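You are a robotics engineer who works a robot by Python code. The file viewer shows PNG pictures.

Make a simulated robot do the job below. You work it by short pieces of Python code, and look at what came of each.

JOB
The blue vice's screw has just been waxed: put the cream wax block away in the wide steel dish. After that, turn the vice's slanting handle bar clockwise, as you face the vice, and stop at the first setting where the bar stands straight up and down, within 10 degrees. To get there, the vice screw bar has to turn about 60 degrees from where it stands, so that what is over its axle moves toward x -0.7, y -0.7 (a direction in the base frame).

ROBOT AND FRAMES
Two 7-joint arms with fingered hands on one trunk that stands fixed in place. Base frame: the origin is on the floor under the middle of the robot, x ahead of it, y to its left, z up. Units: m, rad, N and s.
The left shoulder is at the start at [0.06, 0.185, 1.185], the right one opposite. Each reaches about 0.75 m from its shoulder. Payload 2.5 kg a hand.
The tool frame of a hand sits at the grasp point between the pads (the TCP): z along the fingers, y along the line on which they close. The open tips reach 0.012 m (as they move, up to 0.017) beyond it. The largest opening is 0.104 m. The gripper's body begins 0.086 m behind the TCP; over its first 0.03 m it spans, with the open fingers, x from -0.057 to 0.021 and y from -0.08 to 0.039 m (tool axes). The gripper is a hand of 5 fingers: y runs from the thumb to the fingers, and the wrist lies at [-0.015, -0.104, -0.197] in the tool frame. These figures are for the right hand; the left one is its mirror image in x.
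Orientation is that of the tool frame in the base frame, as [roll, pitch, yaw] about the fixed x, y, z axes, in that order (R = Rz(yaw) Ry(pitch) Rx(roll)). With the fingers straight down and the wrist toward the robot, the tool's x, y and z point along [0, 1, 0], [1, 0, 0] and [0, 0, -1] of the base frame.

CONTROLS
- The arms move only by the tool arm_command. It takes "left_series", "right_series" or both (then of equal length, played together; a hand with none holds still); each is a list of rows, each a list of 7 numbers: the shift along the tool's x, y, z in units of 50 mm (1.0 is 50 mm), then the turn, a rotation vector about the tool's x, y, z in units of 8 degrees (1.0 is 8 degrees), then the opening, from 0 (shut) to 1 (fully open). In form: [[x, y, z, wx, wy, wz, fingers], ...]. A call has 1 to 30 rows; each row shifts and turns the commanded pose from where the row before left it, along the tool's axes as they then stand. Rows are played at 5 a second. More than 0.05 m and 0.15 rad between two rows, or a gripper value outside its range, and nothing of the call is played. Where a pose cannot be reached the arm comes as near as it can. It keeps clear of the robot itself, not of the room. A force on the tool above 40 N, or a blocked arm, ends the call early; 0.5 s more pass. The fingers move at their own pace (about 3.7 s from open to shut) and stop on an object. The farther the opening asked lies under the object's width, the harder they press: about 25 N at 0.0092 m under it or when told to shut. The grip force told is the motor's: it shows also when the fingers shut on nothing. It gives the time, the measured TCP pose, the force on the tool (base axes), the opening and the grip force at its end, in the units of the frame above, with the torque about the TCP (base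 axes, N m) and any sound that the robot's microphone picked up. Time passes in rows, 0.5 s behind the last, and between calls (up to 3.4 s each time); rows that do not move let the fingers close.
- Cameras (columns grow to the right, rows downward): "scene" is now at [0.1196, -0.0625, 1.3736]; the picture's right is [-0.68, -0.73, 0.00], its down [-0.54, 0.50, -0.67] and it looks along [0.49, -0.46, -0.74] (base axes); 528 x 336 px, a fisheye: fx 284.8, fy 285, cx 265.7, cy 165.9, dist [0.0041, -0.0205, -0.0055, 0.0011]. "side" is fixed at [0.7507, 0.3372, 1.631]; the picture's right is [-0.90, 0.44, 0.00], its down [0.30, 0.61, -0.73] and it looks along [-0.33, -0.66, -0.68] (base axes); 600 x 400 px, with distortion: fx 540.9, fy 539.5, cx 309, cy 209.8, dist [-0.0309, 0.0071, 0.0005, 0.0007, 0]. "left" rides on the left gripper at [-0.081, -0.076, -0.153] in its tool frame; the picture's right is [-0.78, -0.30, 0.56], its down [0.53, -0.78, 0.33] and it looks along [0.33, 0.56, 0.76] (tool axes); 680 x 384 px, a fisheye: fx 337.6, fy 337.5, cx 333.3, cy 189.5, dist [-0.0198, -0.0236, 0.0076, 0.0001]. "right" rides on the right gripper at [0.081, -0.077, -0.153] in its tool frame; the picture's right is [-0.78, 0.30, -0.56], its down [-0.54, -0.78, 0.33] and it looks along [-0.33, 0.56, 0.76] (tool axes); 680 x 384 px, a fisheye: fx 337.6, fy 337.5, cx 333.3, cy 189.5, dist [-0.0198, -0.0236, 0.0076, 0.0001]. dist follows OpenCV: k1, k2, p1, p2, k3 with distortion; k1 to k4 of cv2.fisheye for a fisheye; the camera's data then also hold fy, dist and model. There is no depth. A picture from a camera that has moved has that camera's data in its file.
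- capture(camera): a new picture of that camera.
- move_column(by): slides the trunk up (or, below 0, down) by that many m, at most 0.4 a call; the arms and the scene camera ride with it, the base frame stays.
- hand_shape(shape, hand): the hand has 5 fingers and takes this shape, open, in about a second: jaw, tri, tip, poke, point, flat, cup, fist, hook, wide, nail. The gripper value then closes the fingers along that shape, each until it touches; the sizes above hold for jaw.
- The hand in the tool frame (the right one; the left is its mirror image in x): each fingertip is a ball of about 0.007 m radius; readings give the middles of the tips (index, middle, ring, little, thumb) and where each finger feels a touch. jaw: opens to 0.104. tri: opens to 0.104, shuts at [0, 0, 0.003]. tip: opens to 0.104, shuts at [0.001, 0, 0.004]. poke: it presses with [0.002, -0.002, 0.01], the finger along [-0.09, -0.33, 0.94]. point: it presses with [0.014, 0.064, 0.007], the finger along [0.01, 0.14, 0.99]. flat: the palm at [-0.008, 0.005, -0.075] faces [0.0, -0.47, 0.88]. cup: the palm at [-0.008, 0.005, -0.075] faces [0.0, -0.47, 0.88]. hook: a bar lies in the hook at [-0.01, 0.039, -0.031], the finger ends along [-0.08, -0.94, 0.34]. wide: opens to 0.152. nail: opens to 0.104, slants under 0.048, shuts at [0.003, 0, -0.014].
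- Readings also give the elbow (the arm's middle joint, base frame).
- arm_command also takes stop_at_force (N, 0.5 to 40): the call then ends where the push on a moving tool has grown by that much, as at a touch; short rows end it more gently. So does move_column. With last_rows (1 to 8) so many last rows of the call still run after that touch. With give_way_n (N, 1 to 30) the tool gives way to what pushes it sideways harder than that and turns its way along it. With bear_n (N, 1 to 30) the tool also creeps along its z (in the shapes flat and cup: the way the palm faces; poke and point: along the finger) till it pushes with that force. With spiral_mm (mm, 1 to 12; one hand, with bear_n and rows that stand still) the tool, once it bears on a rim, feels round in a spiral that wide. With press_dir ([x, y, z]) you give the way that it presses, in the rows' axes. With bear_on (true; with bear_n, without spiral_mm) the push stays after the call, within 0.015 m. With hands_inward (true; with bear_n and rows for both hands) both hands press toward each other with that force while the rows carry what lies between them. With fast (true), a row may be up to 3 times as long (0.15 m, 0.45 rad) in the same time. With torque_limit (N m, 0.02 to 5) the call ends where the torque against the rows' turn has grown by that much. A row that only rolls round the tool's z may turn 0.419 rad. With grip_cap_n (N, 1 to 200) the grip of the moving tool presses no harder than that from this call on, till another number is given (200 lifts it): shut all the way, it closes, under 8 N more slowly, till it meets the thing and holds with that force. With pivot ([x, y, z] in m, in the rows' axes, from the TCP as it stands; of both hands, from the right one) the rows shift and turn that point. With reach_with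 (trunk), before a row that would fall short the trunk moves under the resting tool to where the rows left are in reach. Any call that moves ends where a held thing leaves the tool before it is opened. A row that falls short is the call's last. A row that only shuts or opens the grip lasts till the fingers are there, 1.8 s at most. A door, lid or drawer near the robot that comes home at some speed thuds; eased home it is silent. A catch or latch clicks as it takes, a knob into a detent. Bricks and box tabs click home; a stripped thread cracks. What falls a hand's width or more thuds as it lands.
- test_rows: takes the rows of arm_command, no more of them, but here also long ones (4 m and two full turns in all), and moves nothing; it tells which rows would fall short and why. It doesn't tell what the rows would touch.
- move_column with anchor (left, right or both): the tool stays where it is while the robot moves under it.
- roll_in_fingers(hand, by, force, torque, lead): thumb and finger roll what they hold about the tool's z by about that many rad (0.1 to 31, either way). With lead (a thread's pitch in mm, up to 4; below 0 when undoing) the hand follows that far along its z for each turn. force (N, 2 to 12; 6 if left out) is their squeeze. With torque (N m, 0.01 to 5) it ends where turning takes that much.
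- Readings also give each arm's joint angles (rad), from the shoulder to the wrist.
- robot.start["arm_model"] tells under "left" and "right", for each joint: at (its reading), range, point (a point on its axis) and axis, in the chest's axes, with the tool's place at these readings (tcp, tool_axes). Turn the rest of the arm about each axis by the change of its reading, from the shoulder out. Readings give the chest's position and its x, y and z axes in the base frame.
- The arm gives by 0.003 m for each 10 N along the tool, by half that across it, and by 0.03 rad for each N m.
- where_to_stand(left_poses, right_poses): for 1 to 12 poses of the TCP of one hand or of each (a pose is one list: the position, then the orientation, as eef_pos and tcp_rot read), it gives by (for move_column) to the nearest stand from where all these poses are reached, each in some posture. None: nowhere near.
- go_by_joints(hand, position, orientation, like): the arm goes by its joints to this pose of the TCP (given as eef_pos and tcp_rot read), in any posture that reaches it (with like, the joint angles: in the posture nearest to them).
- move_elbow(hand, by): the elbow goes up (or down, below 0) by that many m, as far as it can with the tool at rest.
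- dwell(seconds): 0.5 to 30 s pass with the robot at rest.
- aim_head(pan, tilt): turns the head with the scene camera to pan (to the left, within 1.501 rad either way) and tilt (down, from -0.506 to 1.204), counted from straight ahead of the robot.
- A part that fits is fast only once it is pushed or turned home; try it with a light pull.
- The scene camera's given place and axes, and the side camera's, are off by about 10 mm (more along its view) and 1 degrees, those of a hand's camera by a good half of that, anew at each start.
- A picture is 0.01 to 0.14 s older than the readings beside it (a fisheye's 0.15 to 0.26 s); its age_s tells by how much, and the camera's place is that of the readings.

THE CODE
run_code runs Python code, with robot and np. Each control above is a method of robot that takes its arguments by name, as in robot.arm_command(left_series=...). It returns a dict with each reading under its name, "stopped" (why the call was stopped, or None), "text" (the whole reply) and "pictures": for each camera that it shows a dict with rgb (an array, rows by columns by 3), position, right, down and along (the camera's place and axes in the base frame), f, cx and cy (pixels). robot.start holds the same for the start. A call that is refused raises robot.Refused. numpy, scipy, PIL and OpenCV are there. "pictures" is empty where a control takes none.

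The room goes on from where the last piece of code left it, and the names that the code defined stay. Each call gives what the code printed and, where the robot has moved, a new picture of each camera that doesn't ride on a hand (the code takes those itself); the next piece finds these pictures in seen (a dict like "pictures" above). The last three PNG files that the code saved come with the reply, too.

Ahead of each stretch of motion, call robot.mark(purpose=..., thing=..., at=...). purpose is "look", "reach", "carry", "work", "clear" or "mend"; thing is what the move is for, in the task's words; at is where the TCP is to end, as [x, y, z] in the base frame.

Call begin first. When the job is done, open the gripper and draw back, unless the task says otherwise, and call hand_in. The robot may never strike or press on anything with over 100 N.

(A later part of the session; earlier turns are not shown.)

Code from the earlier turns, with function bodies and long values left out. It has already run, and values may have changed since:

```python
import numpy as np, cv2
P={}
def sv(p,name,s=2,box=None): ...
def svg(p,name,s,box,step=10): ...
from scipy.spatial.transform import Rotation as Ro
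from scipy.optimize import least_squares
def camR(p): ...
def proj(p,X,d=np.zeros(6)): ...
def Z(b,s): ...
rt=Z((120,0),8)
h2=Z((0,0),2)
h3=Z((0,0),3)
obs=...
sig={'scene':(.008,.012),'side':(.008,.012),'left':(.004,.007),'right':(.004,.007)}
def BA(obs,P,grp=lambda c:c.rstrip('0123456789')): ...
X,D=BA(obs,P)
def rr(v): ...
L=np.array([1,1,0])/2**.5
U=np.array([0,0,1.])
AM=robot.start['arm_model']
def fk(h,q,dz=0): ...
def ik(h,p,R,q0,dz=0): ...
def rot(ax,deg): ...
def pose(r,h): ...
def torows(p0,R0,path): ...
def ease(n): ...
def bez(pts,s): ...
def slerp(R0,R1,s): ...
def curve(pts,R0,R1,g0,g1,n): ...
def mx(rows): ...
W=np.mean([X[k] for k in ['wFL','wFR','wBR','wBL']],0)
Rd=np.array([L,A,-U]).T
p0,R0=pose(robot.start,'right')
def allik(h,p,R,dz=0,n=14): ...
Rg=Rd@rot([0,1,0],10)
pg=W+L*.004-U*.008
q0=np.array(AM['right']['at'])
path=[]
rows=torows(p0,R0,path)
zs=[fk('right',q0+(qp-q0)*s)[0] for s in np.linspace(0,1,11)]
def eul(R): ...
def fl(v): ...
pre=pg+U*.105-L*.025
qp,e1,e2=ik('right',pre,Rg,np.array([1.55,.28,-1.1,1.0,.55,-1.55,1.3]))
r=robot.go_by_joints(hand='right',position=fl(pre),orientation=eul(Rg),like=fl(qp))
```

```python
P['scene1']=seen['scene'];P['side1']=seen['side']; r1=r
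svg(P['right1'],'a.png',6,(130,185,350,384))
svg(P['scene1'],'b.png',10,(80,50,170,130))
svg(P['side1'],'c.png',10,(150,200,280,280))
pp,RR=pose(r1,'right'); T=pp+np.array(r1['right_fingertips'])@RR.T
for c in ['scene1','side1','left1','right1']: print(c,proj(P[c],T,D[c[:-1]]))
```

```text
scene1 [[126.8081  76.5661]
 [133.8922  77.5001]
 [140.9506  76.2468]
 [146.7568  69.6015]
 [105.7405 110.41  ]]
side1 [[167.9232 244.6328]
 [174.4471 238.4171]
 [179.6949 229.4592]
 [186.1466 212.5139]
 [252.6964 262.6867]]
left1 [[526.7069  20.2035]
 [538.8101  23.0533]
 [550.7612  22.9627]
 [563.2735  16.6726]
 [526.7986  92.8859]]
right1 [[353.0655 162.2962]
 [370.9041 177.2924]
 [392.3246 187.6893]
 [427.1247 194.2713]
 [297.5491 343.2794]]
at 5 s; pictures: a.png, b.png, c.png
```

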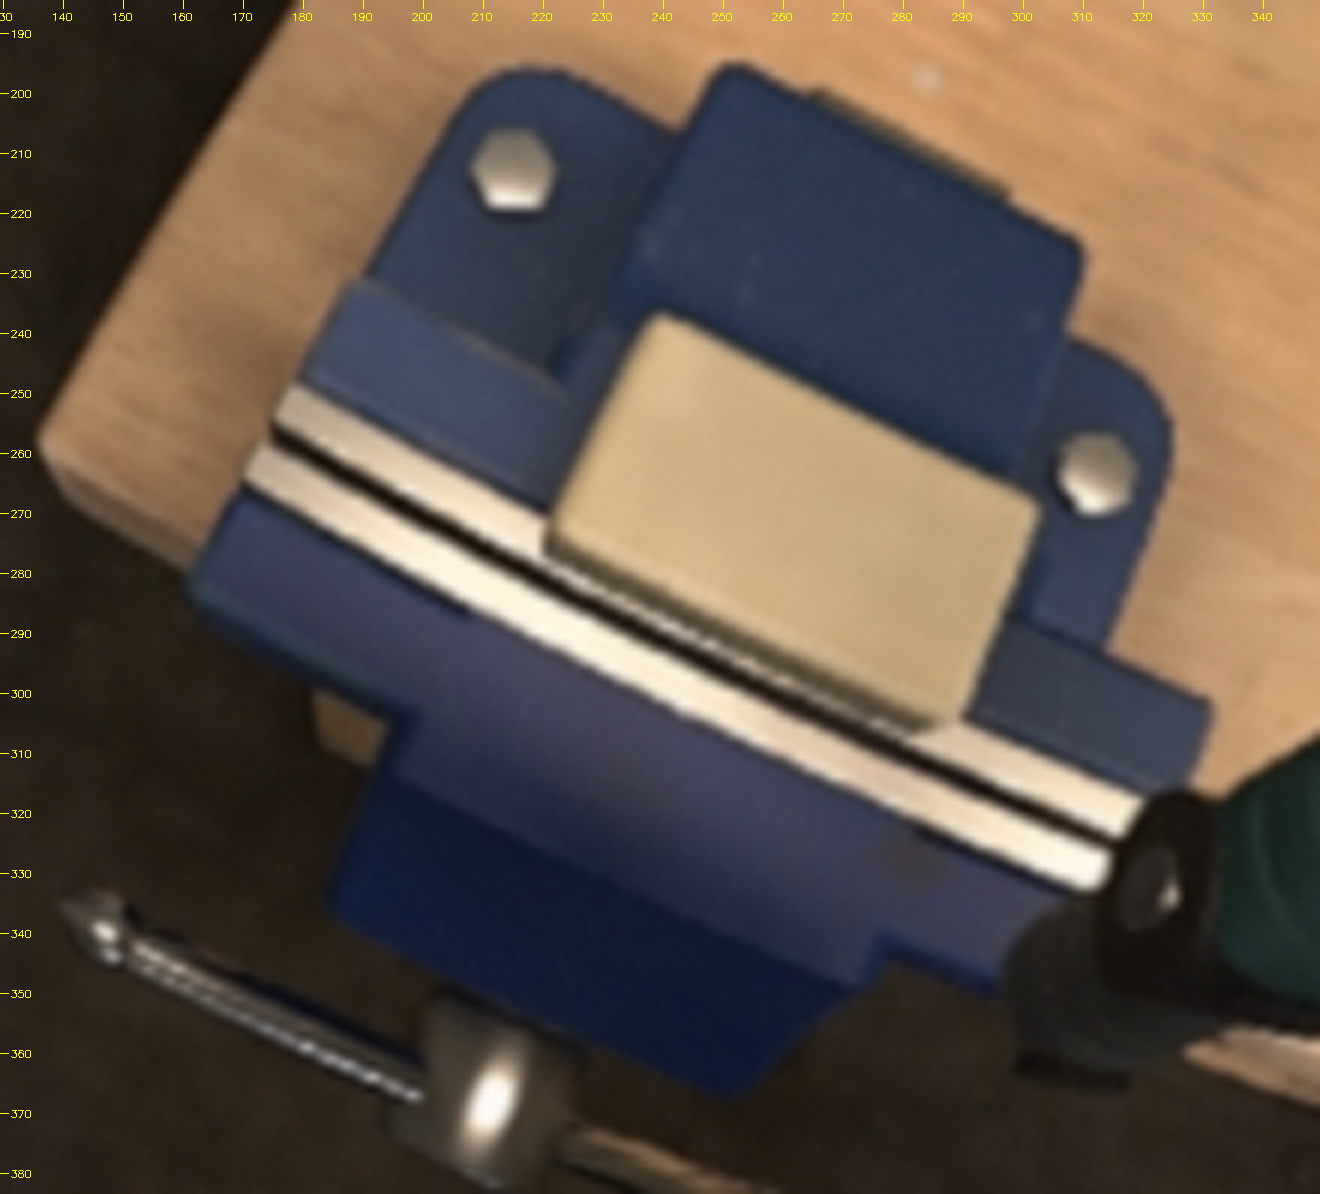

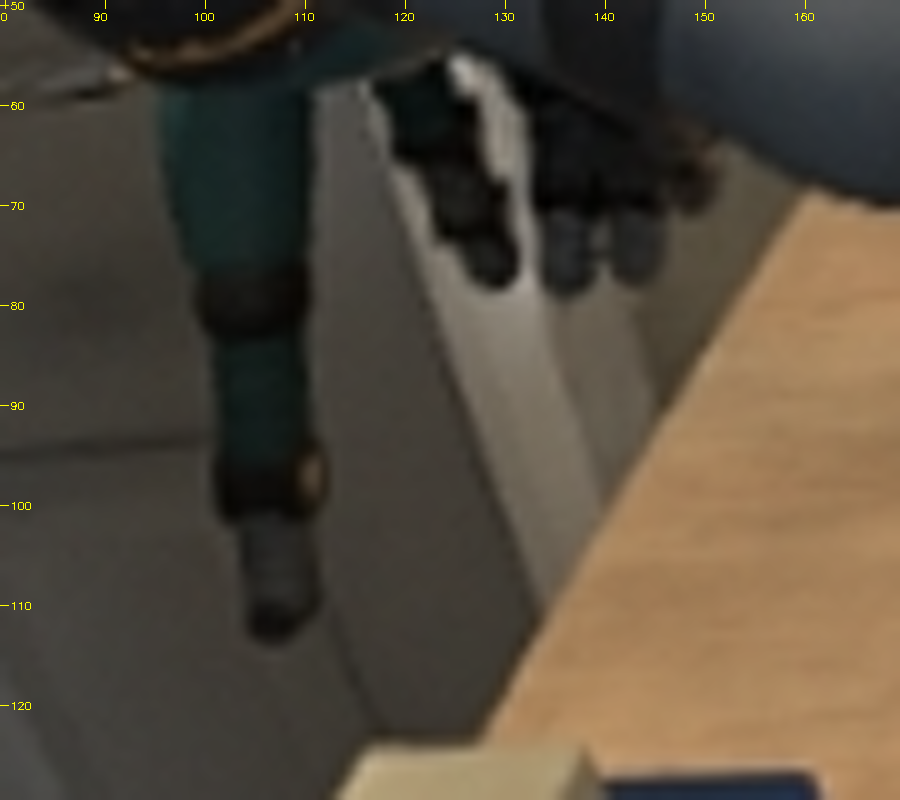

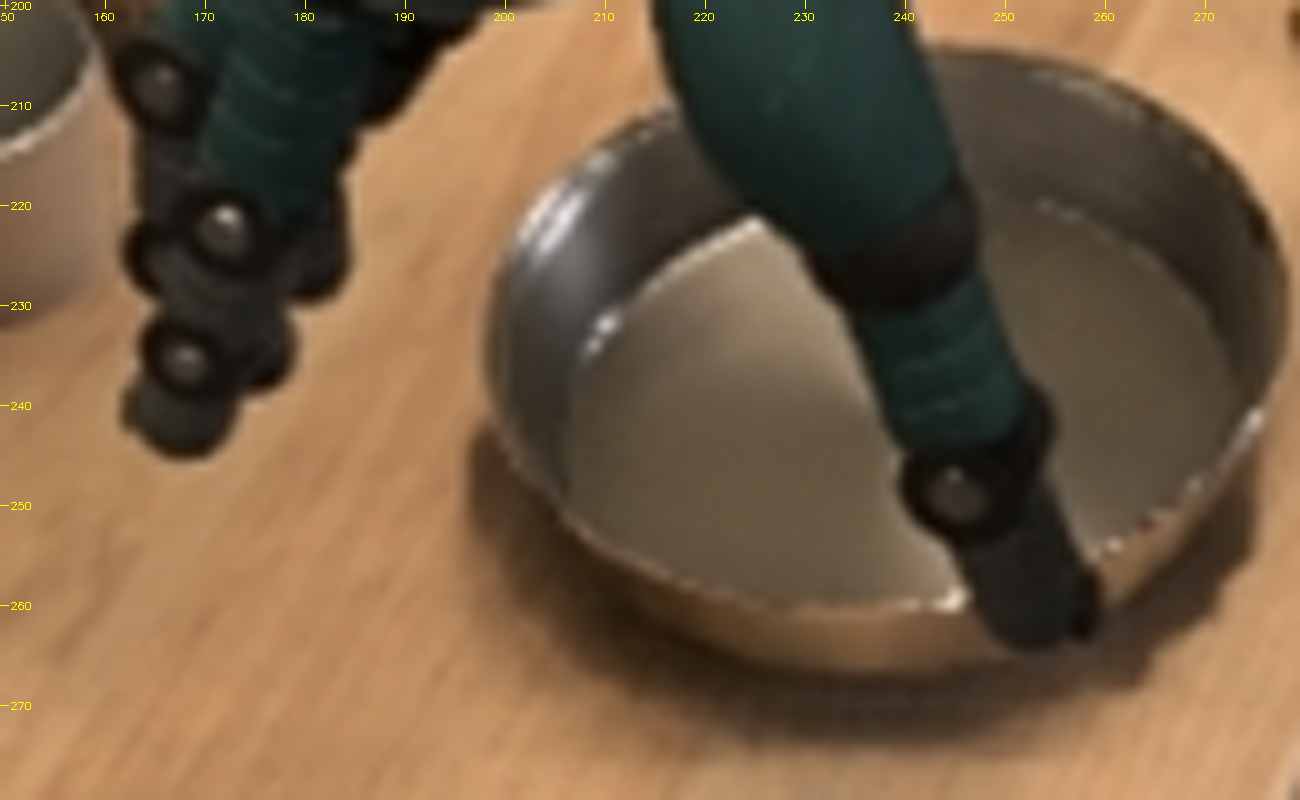

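```python
z=Z((130,185),6)
for k,v in dict(wFL=(548,528),wFR=(955,718),wBR=(1041,505),wBL=(657,310),barL=(105,928),gL=(270,432),bolt=(1096,472),jFL=(188,590),mFL=(392,778),mFR=(860,985),corner=(38,438)).items(): obs[k]['right1']=z(*v)
obs['cabL']['right1']=h2(683,148); obs['stick']['right1']=h2(950,716)
obs['boltL']=dict(right1=z(513,170),side=h3(472,1143))
obs['spot']=dict(right1=z(927,78),side=h3(421,1014),right=rt(1120,570))
known=[('right1',T[0],h2(728,335),2),('right1',T[1],h2(766,360),2),('right1',T[2],h2(810,382),2),('right1',T[4],(307,350),3),
('scene1',T[0],(128.4,75.4),.8),('scene1',T[1],(136,76.2),.8),('scene1',T[2],(143,75),.8),('scene1',T[4],(107,109.8),.8),
('side1',T[0],(167.8,240.8),1),('side1',T[1],(174.5,234),1),('side1',T[4],(252.8,259.5),1),('left1',T[4],h2(1060,184),1.2)]
pp0,RR0=pose(robot.start,'right'); T0=pp0+np.array(robot.start['right_fingertips'])@RR0.T
known+=[('scene',T0[4],h3(1019,208),1.2),('scene',T0[0],h3(820,132),1.2),('side',T0[4],h3(1080,198),1.2),('side',T0[0],h3(892,251),1.2)]
ppl,RRl=pose(robot.start,'left'); TL=ppl+np.array(robot.start['left_fingertips'])@RRl.T
print(proj(P['left'],TL,D['left'])*2)
known+=[('left',TL[0],h2(646,342),2),('left',TL[1],h2(607,370),2),('left',TL[2],h2(561,388),2),('left',TL[4],h2(760,714),3)]
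def BA(obs,P,known,X0,grp=lambda c:c.rstrip('0123456789')):
    names=list(obs); cams=['scene','side','left','right']
    def res(v):
        D={c:v[6*i:6*i+6] for i,c in enumerate(cams)}; X=v[24:].reshape(-1,3); r=[]
        for n,x in zip(names,X):
            for c,uv in obs[n].items(): r+=list((proj(P[c],x,D[grp(c)])[0]-uv)/0.7)
        for c,x,uv,s in known: r+=list((proj(P[c],x,D[grp(c)])[0]-uv)/s)
        for c in cams: r+=list(D[c][:3]/sig[c][0])+list(D[c][3:]/sig[c][1])
        return np.array(r)
    v0=np.r_[np.zeros(24),np.concatenate([X0.get(n,np.array([.6,-.15,.9])) for n in names])]
    s=least_squares(res,v0); s=least_squares(res,s.x,loss='soft_l1',f_scale=2)
    D={c:s.x[6*i:6*i+6] for i,c in enumerate(cams)}; X=dict(zip(names,s.x[24:].reshape(-1,3)))
    C=np.linalg.inv(s.jac.T@s.jac); sdv=np.sqrt(np.diag(C))[24:].reshape(-1,3)
    for n,e in zip(names,sdv): print(n,X[n],e,{c:round(float(np.linalg.norm(proj(P[c],X[n],D[grp(c)])[0]-uv)),1) for c,uv in obs[n].items()})
    for c,x,uv,s in known: print(c,(proj(P[c],x,D[grp(c)])[0]-uv).round(1),end='; ')
    print(D); return X,D
X,D=BA(obs,P,known,X)
W=np.mean([X[k] for k in ['wFL','wFR','wBR','wBL']],0); print(W)
```

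```text
[[629.3135 347.8161]
 [590.4515 376.0475]
 [546.3198 397.4395]
 [477.2753 409.7071]
 [736.9798 721.2131]]
wFL [ 0.6597 -0.0954  1.0234] [0.0007 0.0008 0.0014] {'scene': 0.5, 'side': 0.5, 'left': 0.2, 'right': 0.9, 'right1': 0.4}
wFR [ 0.6184 -0.1375  1.0234] [0.0007 0.0008 0.0012] {'scene': 0.2, 'side': 0.4, 'left': 0.7, 'right': 0.8, 'right1': 0.6}
wBR [ 0.6416 -0.1606  1.0243] [0.0007 0.0008 0.0012] {'scene': 0.4, 'side': 0.3, 'left': 0.3, 'right': 0.2, 'right1': 0.3}
wBL [ 0.6833 -0.1191  1.0245] [0.0008 0.0008 0.0014] {'scene': 0.5, 'side': 0.3, 'left': 0.4, 'right': 0.2, 'right1': 0.4}
wFRb [ 0.62   -0.1369  1.0052] [0.0016 0.001  0.002 ] {'scene': 0.6, 'left': 0.2, 'right': 0.2}
barL [ 0.6304 -0.0149  0.9644] [0.0008 0.0009 0.0015] {'scene': 0.3, 'side': 0.4, 'left': 0.8, 'right': 0.3, 'right1': 0.5}
barR [ 0.5377 -0.1073  0.8884] [0.001  0.0012 0.0017] {'scene': 0.0, 'side': 0.2, 'left': 0.7, 'right': 0.6}
bolt [ 0.6548 -0.2271  0.9008] [0.001  0.0011 0.0019] {'scene': 0.1, 'left': 0.2, 'right': 0.1, 'right1': 0.1}
jFL [ 0.6688 -0.0471  1.0034] [0.0008 0.0008 0.0016] {'scene': 0.1, 'side': 0.2, 'left': 0.4, 'right1': 0.3}
jFR [ 0.5697 -0.1462  1.0035] [0.0009 0.001  0.0013] {'scene': 0.8, 'side': 0.2, 'left': 0.2, 'right': 0.4}
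mFL [ 0.6378 -0.0658  1.0042] [0.0008 0.0008 0.0014] {'scene': 0.1, 'side': 1.0, 'left': 0.5, 'right': 0.3, 'right1': 1.2}
mFR [ 0.5886 -0.1159  1.0035] [0.0007 0.0009 0.0012] {'scene': 1.0, 'side': 0.3, 'left': 0.3, 'right': 0.3, 'right1': 0.5}
gL [ 0.687  -0.065   1.0042] [0.0008 0.0008 0.0016] {'scene': 0.1, 'side': 0.3, 'left': 0.5, 'right1': 0.3}
gR [ 0.5868 -0.1644  1.0045] [0.0009 0.001  0.0013] {'scene': 0.3, 'side': 0.4, 'left': 0.8, 'right': 0.5}
corner [ 0.7289 -0.0227  0.8769] [0.0016 0.0012 0.0033] {'scene': 0.2, 'left': 0.3, 'right1': 0.3}
dish [ 0.5312 -0.3555  0.894 ] [0.0012 0.0013 0.0022] {'scene': 0.4, 'side': 0.9, 'left': 0.9, 'right': 0.2}
ball [ 0.4079 -0.5068  0.895 ] [0.0013 0.0021 0.0031] {'scene': 0.6, 'side': 0.2, 'right': 0.4}
cup [ 0.6709 -0.4873  0.9313] [0.0015 0.0027 0.0029] {'scene': 0.1, 'side': 0.1, 'left': 0.2}
stick [ 0.4084 -0.4225  0.891 ] [0.0011 0.0013 0.0021] {'scene': 0.8, 'side': 0.4, 'right': 0.2, 'right1': 0.5}
cab [ 0.6854 -0.7129  0.8834] [0.0022 0.0049 0.0045] {'scene': 0.3, 'side': 0.2}
cabL [ 0.9638 -0.4333  0.8858] [0.0031 0.0023 0.0036] {'scene': 0.4, 'right': 0.2, 'right1': 0.1}
hole [ 0.4564 -0.7144  0.9222] [0.0019 0.0049 0.0042] {'scene': 0.3, 'side': 0.2}
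cloth [ 0.2407 -0.8346  0.8933] [0.0027 0.0077 0.0058] {'scene': 0.3, 'side': 0.2}
boltL [ 0.7498 -0.1327  0.902 ] [0.0012 0.0014 0.0031] {'right1': 0.3, 'side': 0.3}
spot [ 0.7536 -0.235   0.8807] [0.0011 0.0013 0.0023] {'right1': 0.1, 'side': 0.2, 'right': 0.3}
right1 [-0.9 -1.3]; right1 [-2.3  1.1]; right1 [-3.   0.4]; right1 [ 3.2 -1. ]; scene1 [ 0.3 -0.1]; scene1 [-0.2 -0. ]; scene1 [-0.1 -0.1]; scene1 [ 0.8 -0.8]; side1 [-0.1  0.1]; side1 [-0.3  0.8]; side1 [-0.4 -0.4]; left1 [ 0.8 -0.8]; scene [0.1 0. ]; scene [ 0.5 -0.3]; side [0.  0.4]; side [ 0.8 -0.3]; left [-0.5 -0.3]; left [-0.7  0. ]; left [0.  1.9]; left [-1.3  0.1]; {'scene': array([-0.0034, -0.003 , -0.0106, -0.0037, -0.004 ,  0.022 ]), 'side': array([ 0.0023, -0.0025, -0.0004,  0.0035,  0.0191, -0.0007]), 'left': array([-0.0057, -0.0015,  0.0049,  0.0014, -0.0039, -0.001 ]), 'right': array([-0.0069,  0.0024,  0.0016,  0.0039, -0.0039, -0.0038])}
[ 0.6507 -0.1281  1.0239]
at 5 s; pictures: none, as the robot has not moved
```

```python
def short(r,h):
    for k in ['stopped','clock']+[h+'_'+x for x in ['eef_pos','tcp_rot','contact_force','wrist_torque','width','grip_force','fingertips','joint angles']]: print(k,r.get(k))
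    for k in r:
        if k not in robot.start: print(k,r[k])
pg=np.r_[(W+L*.005)[:2],1.023]
p,R=pose(r1,'right')
path=curve([p,pg+U*.06,pg],R,Rg,1,.55,11)
rows=torows(p,R,path); t=robot.test_rows(right_series=rows); print(t['text'],mx(rows))
assert 'fall short: row' not in t['text']
robot.mark(purpose='reach',thing='cream wax block',at=fl(pg))
r=robot.arm_command(right_series=rows); short(r,'right'); print(r['pictures'].keys())
sv(robot.capture(camera='right')['pictures']['right'],'a.png',2)
svg(robot.capture(camera='side')['pictures']['side'],'b.png',7,(150,240,320,400))
```

```text
every row is in reach
right fingertips at the last pose, as now bent (base frame): [[0.699, -0.161, 1.021], [0.688, -0.174, 1.017], [0.676, -0.186, 1.018], [0.661, -0.197, 1.034], [0.612, -0.083, 1.021]] (np.float64(0.014788352665129885), np.float64(0.0005559859762906502))
stopped None
clock 7.3
right_eef_pos [0.6536, -0.1239, 1.021]
right_tcp_rot [3.138, -0.176, 0.783]
right_contact_force [-0.2, 0.0, -0.3]
right_wrist_torque [-0.01, 0.01, 0.0]
right_width 0.0565
right_grip_force 0.0
right_fingertips [[0.0063, 0.0335, 0.0036], [-0.0107, 0.0352, 0.0036], [-0.0275, 0.0363, 0.0003], [-0.0421, 0.0374, -0.0121], [0.0001, -0.0358, 0.0031]]
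right_joint angles [1.45, 0.19, -1.133, 0.899, 0.592, -1.538, 1.415]
right joints allow a turn about the tool's z of [0.349, -1.745]
dict_keys([])
at 7 s; pictures: scene, side, a.png, b.png
```

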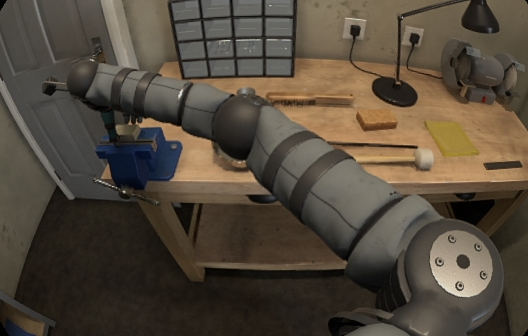

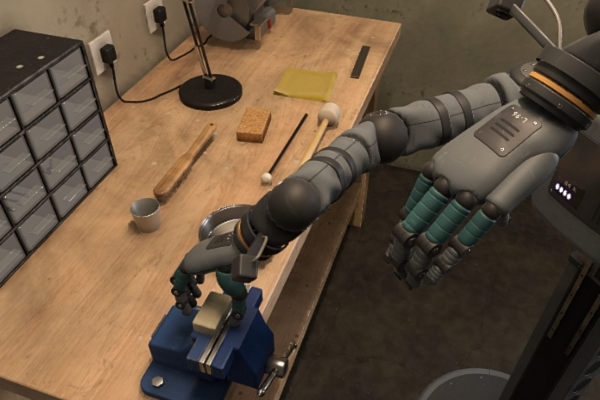

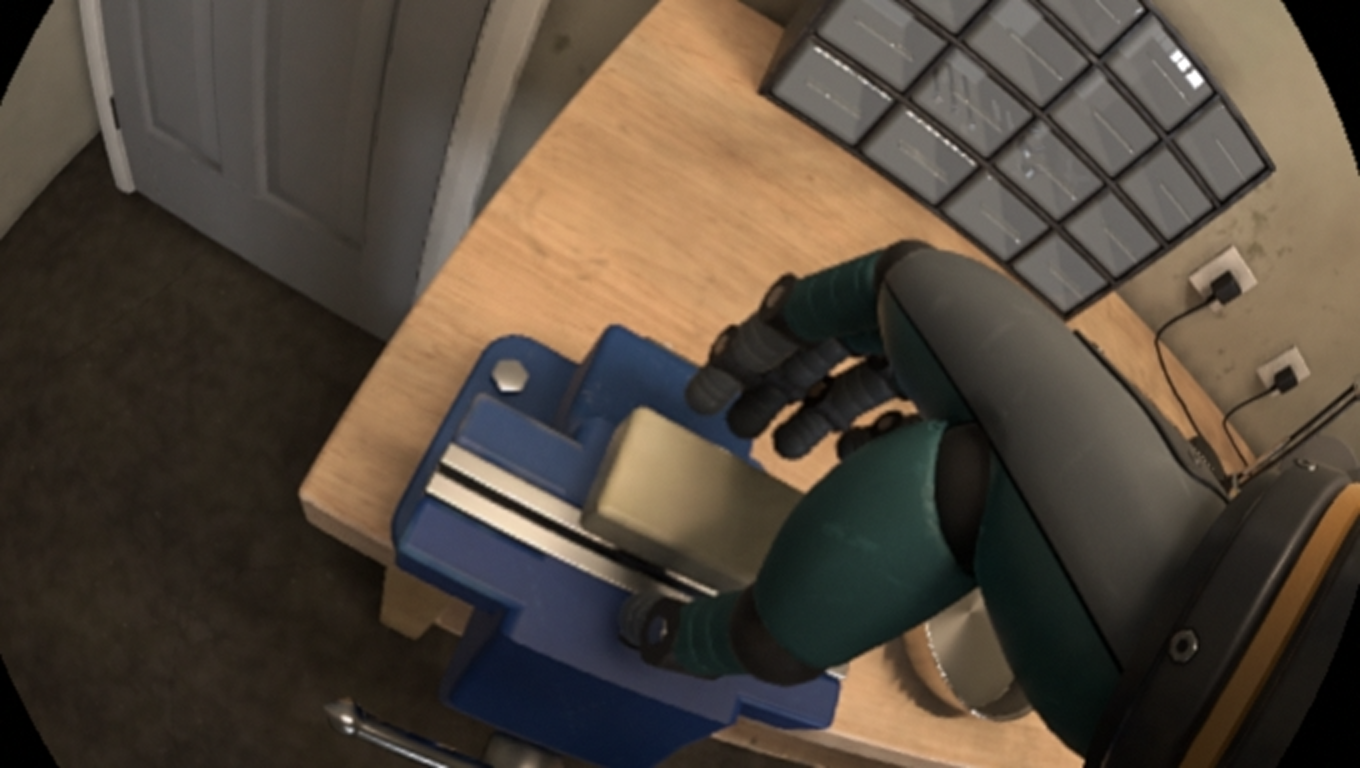

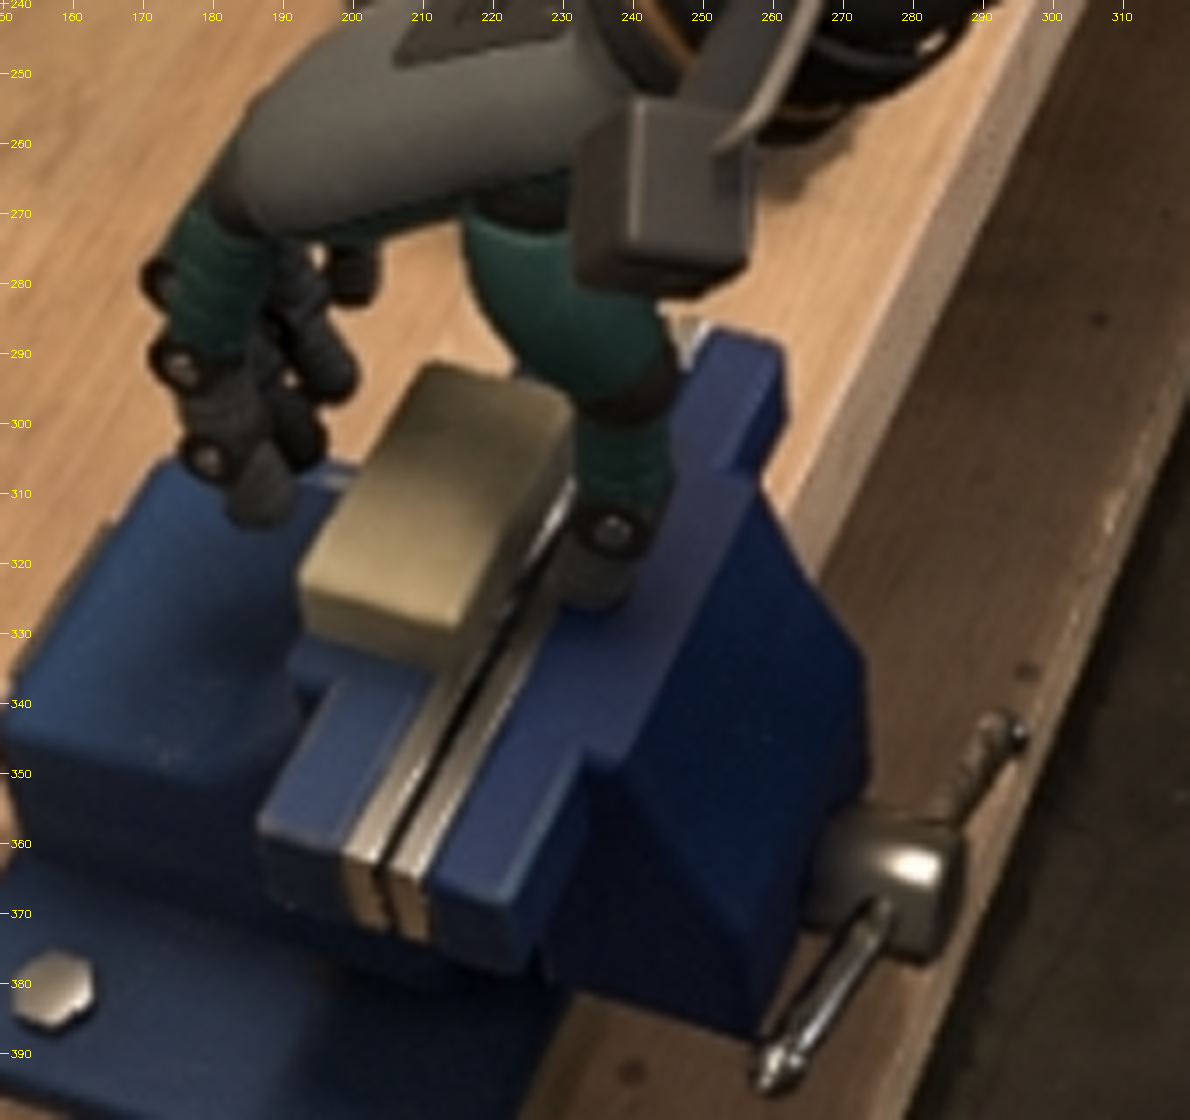

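```python
P['right2']=robot.capture(camera='right')['pictures']['right']
p,R=pose(r,'right')
path=[(p-U*.001,R,.42),(p-U*.002,R,.3),(p-U*.002,R,0),(p-U*.002,R,0)]
r=robot.arm_command(right_series=torows(p,R,path),grip_cap_n=12); short(r,'right')
sv(robot.capture(camera='right')['pictures']['right'],'a.png',2)
svg(robot.capture(camera='side')['pictures']['side'],'b.png',7,(150,240,320,400))
```

```text
stopped None
clock 9.3
right_eef_pos [0.6538, -0.1252, 1.0203]
right_tcp_rot [3.138, -0.176, 0.783]
right_contact_force [0.4, -0.2, -0.2]
right_wrist_torque [-0.01, 0.0, -0.01]
right_width 0.0294
right_grip_force 12.1
right_fingertips [[0.006, 0.0204, 0.004], [-0.0104, 0.0208, 0.0036], [-0.028, 0.0197, 0.0003], [-0.0424, 0.017, -0.0115], [0.0013, -0.0237, 0.003]]
right_joint angles [1.447, 0.192, -1.133, 0.902, 0.59, -1.536, 1.417]
left_mean force [0.12, 0.31, 0.04]
right_mean force [0.06, 0.13, -0.01]
right_touch [[0.0068, 0.0168, 0.0044], [-0.0103, 0.0151, 0.0042], [-0.0272, 0.0148, 0.0007], None, [0.0004, -0.0187, 0.0034]]
right joints allow a turn about the tool's z of [0.349, -1.745]
at 9 s; pictures: scene, side, a.png, b.png
```

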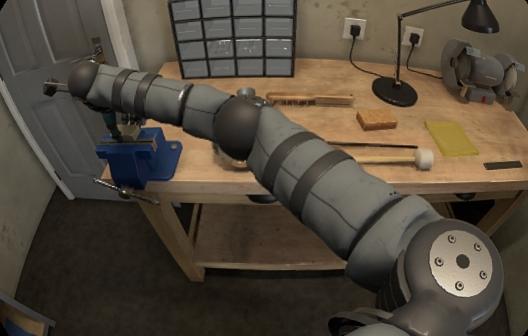

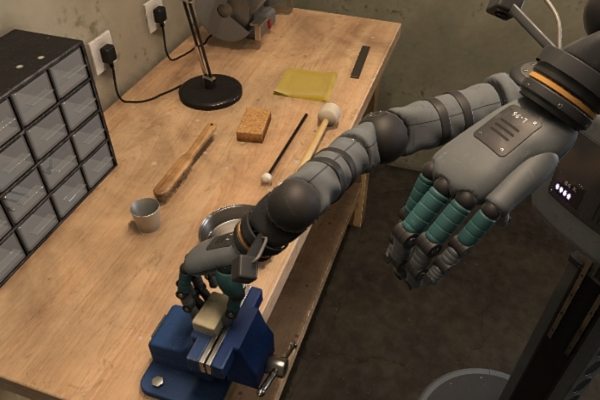

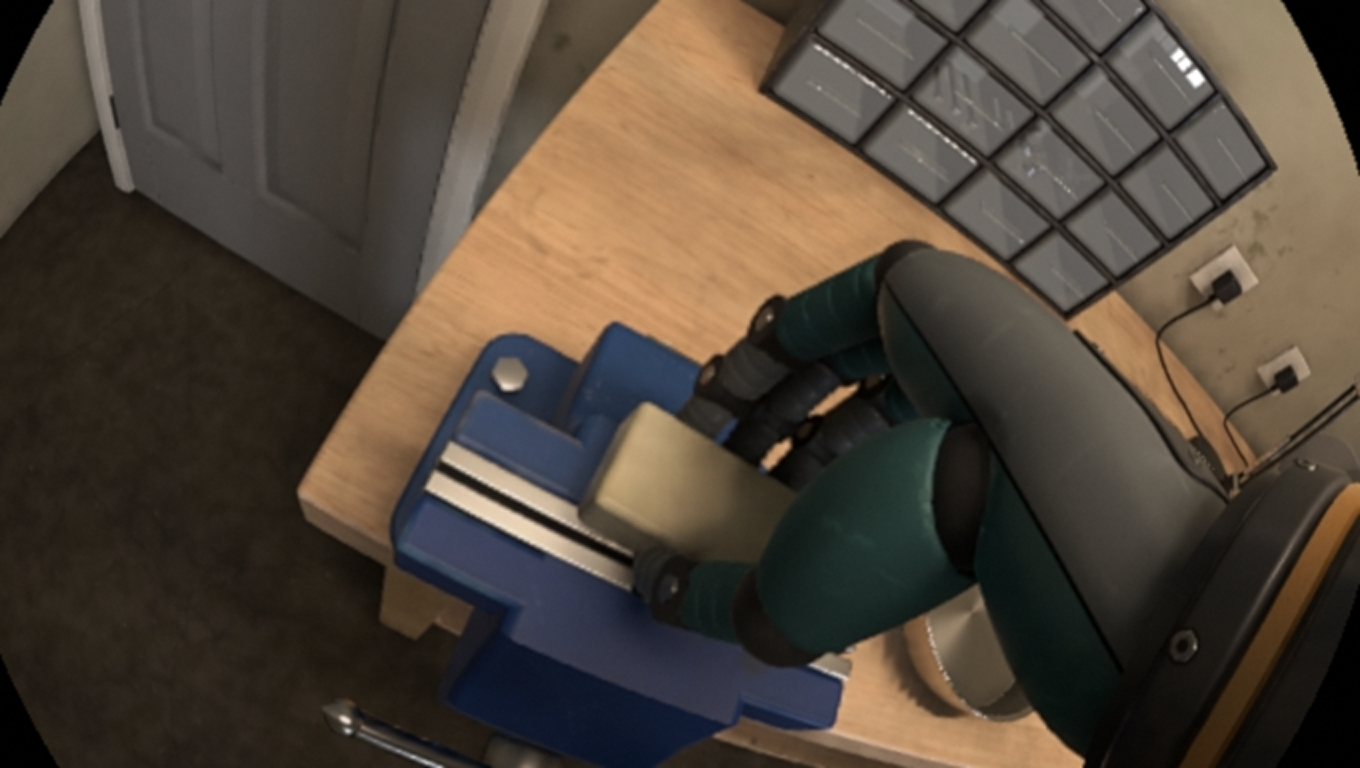

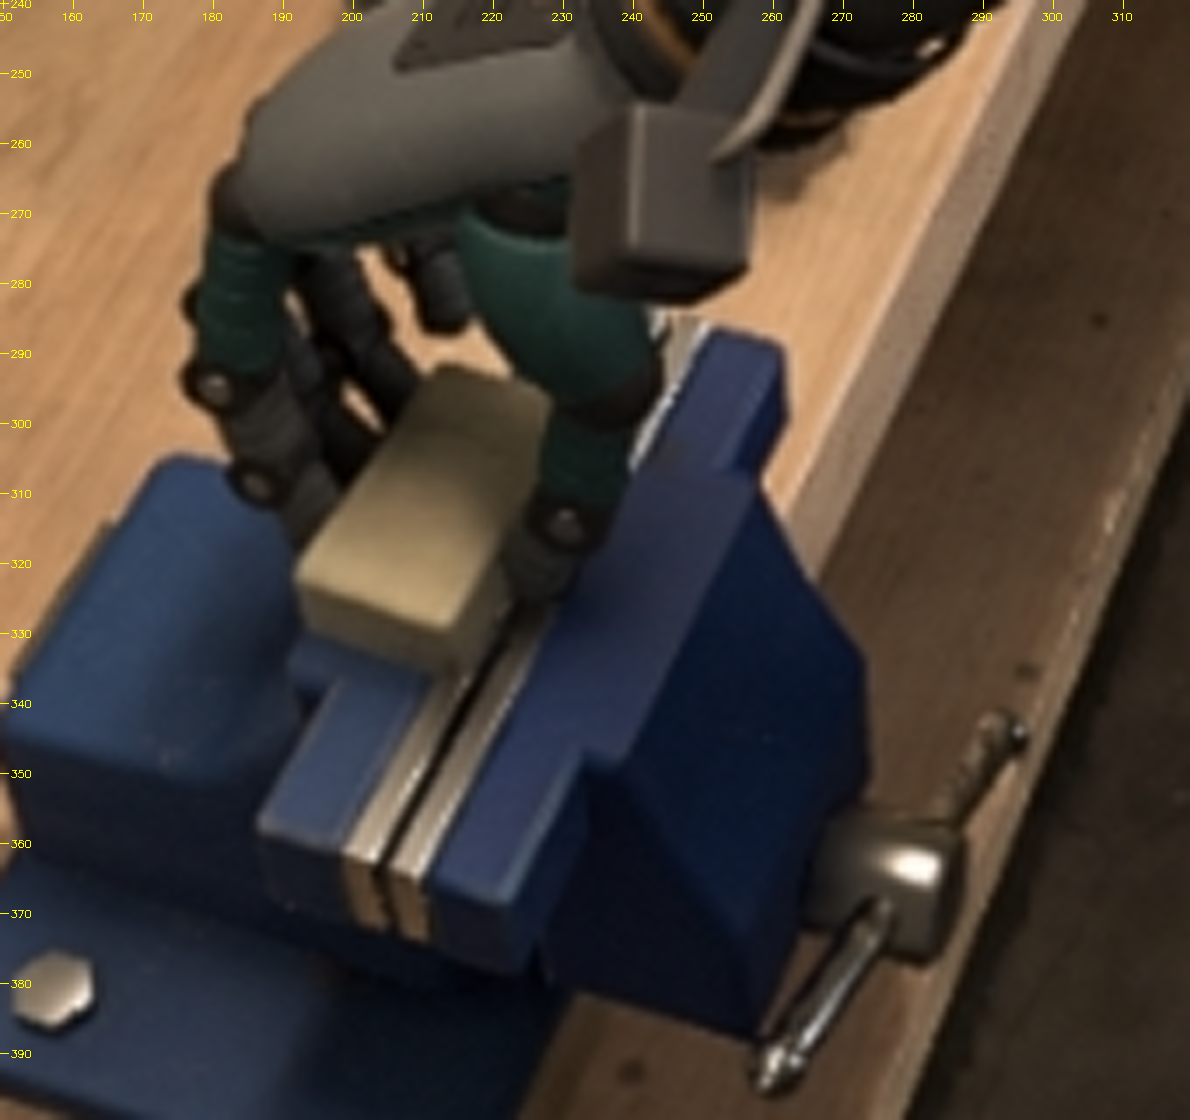

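```python
s=least_squares(rr,[.53,-.356,.92,.075]); print('rim',s.x)
DC=np.r_[s.x[:2],0]
p,R=pose(r,'right')
pd=DC+L*.013+U*.918
path=curve([p,p+U*.075,np.r_[pd[:2],1.13],pd],R,R,0,0,18)
for a,_,_ in path: print(round((a-p)@L,3),round(a[2],3),end=' | ')
rows=torows(p,R,path); t=robot.test_rows(right_series=rows); print(t['text'],mx(rows))
assert 'every row is in reach' in t['text']
assert all(a[2]>1.02 for a,_,_ in path if (a-p)@L>-.14)
robot.mark(purpose='carry',thing='cream wax block',at=fl(pd-U*.012))
r=robot.arm_command(right_series=rows); short(r,'right')
P['right3']=robot.capture(camera='right')['pictures']['right']; sv(P['right3'],'a.png',2)
svg(robot.capture(camera='side')['pictures']['side'],'b.png',7,(160,150,330,290))
```

```text
rim [ 0.5295 -0.356   0.9215  0.0746]
-0.0 1.022 | -0.001 1.027 | -0.003 1.035 | -0.009 1.045 | -0.02 1.055 | -0.037 1.066 | -0.06 1.074 | -0.088 1.078 | -0.119 1.077 | -0.15 1.069 | -0.178 1.054 | -0.201 1.034 | -0.218 1.009 | -0.229 0.983 | -0.235 0.957 | -0.237 0.937 | -0.238 0.923 | -0.238 0.918 | every row is in reach
right fingertips at the last pose, as now bent (base frame): [[0.558, -0.357, 0.916], [0.546, -0.369, 0.913], [0.533, -0.381, 0.914], [0.519, -0.39, 0.924], [0.523, -0.329, 0.916]] (np.float64(0.03312227622703976), np.float64(0.0))
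stopped None
clock 13.8
right_eef_pos [0.5387, -0.3467, 0.9205]
right_tcp_rot [3.138, -0.176, 0.783]
right_contact_force [0.2, -0.4, -1.1]
right_wrist_torque [0.02, 0.0, -0.06]
right_width 0.028
right_grip_force 12.0
right_fingertips [[0.006, 0.0204, 0.004], [-0.0104, 0.0208, 0.0036], [-0.0265, 0.0202, -0.0002], [-0.0424, 0.017, -0.0115], [0.0013, -0.0237, 0.003]]
right_joint angles [0.981, 1.044, -1.026, 1.621, 0.689, -1.286, 1.417]
right_touch [[0.0058, 0.0162, 0.0036], [-0.0101, 0.0157, 0.0036], [-0.027, 0.015, -0.0003], None, [-0.0005, -0.0186, 0.003]]
right joints allow a turn about the tool's z of [1.396, -1.92]
at 14 s; pictures: scene, side, a.png, b.png
```

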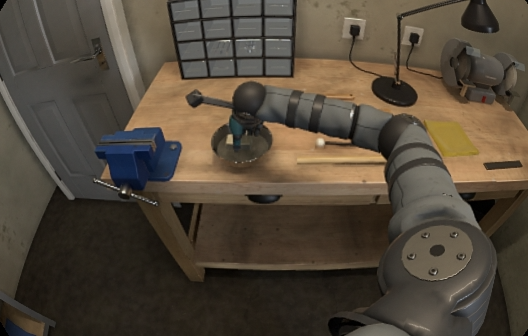

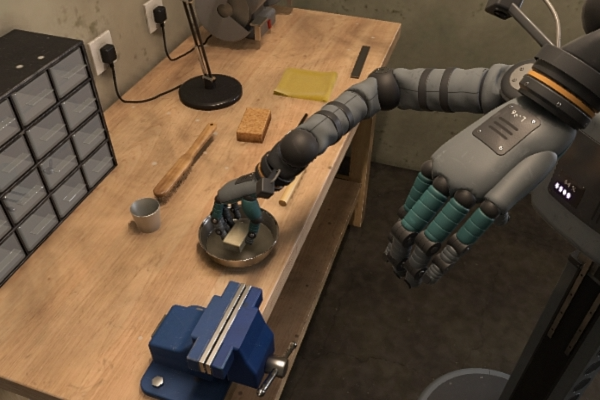

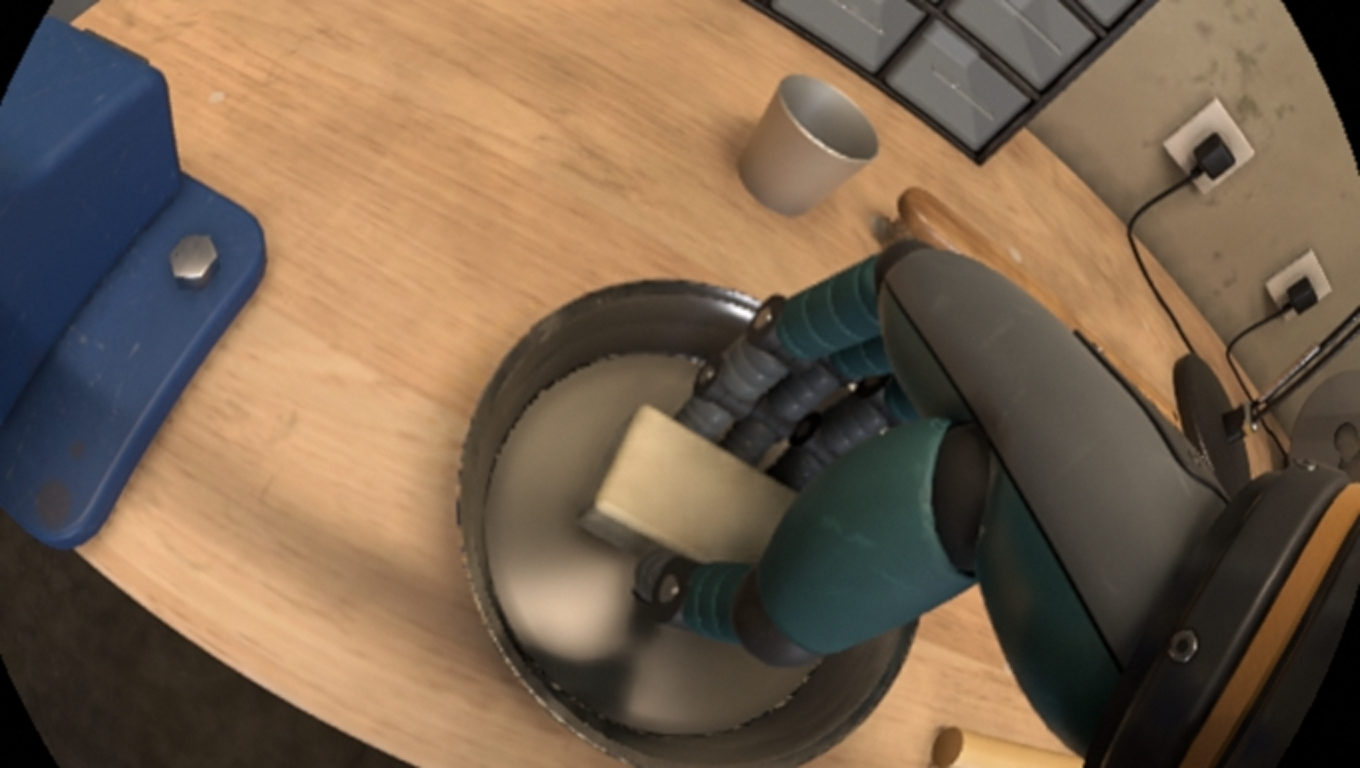

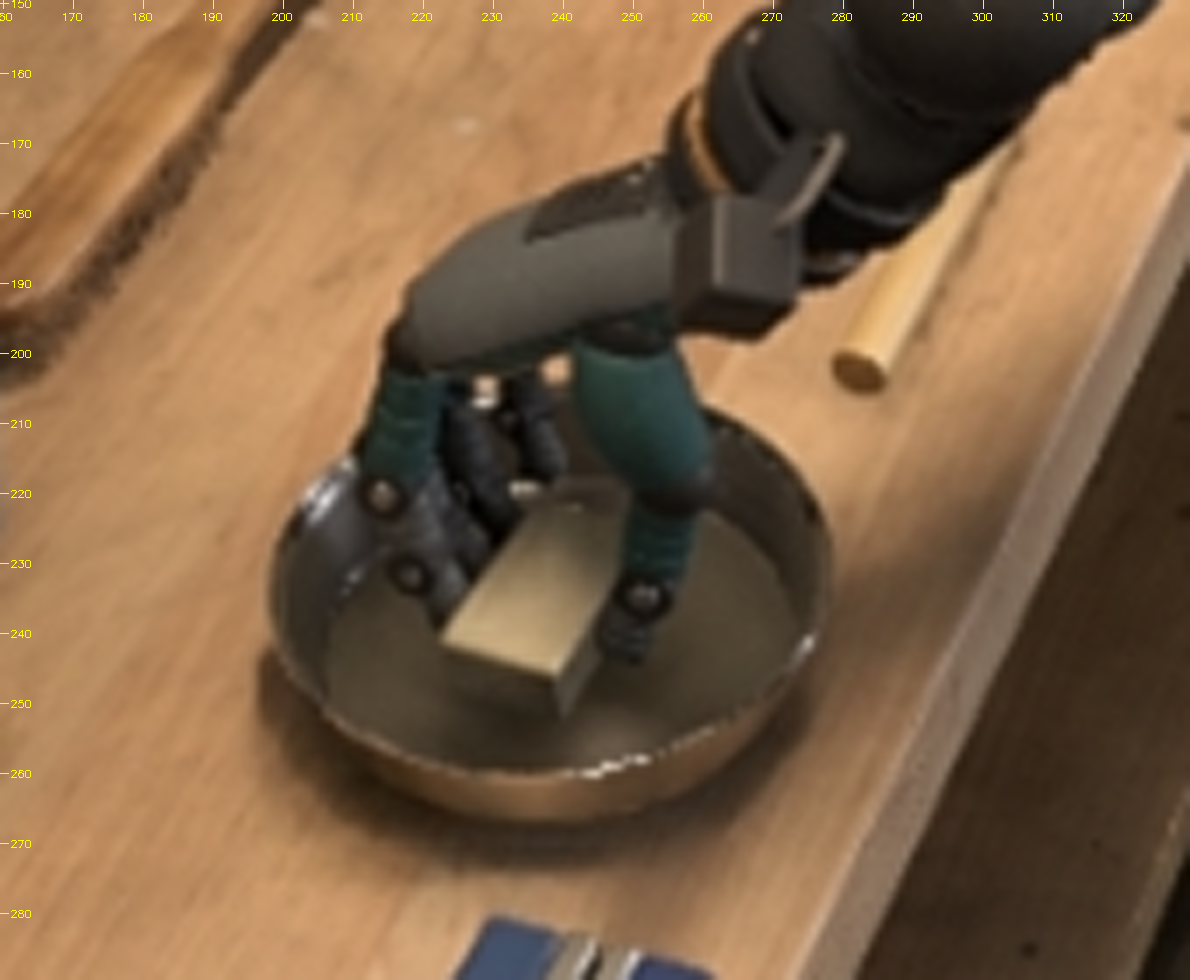

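```python
p,R=pose(r,'right')
path=[(p-U*.002*i,R,0) for i in range(1,12)]
r=robot.arm_command(right_series=torows(p,R,path),stop_at_force=3); short(r,'right')
sv(robot.capture(camera='right')['pictures']['right'],'a.png',2)
sv(P['right2'],'b.png',5,(140,250,340,384))
```

```text
stopped stopped in row 8 (right hand): the force on the tool changed by as much as was asked; the commanded pose now lies on the row's line, as far along as the tool got
clock 15.9
right_eef_pos [0.5388, -0.348, 0.9086]
right_tcp_rot [3.138, -0.176, 0.783]
right_contact_force [-0.7, -1.0, 1.5]
right_wrist_torque [-0.04, 0.01, -0.02]
right_width 0.028
right_grip_force 12.1
right_fingertips [[0.006, 0.0204, 0.004], [-0.0104, 0.0195, 0.0043], [-0.0265, 0.0202, -0.0002], [-0.0424, 0.017, -0.0115], [0.0013, -0.0237, 0.003]]
right_joint angles [0.96, 1.035, -1.03, 1.606, 0.67, -1.26, 1.426]
right_touch [[0.0062, 0.0161, 0.0044], [-0.0099, 0.0146, 0.004], [-0.0271, 0.0149, 0.0002], None, [0.0003, -0.0185, 0.0035]]
right joints allow a turn about the tool's z of [1.396, -1.92]
stopped in row 8 (right hand) the force on the tool changed by as much as was asked; the commanded pose now lies on the row's line, as far along as the tool got
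at 16 s; pictures: scene, side, a.png, b.png
```

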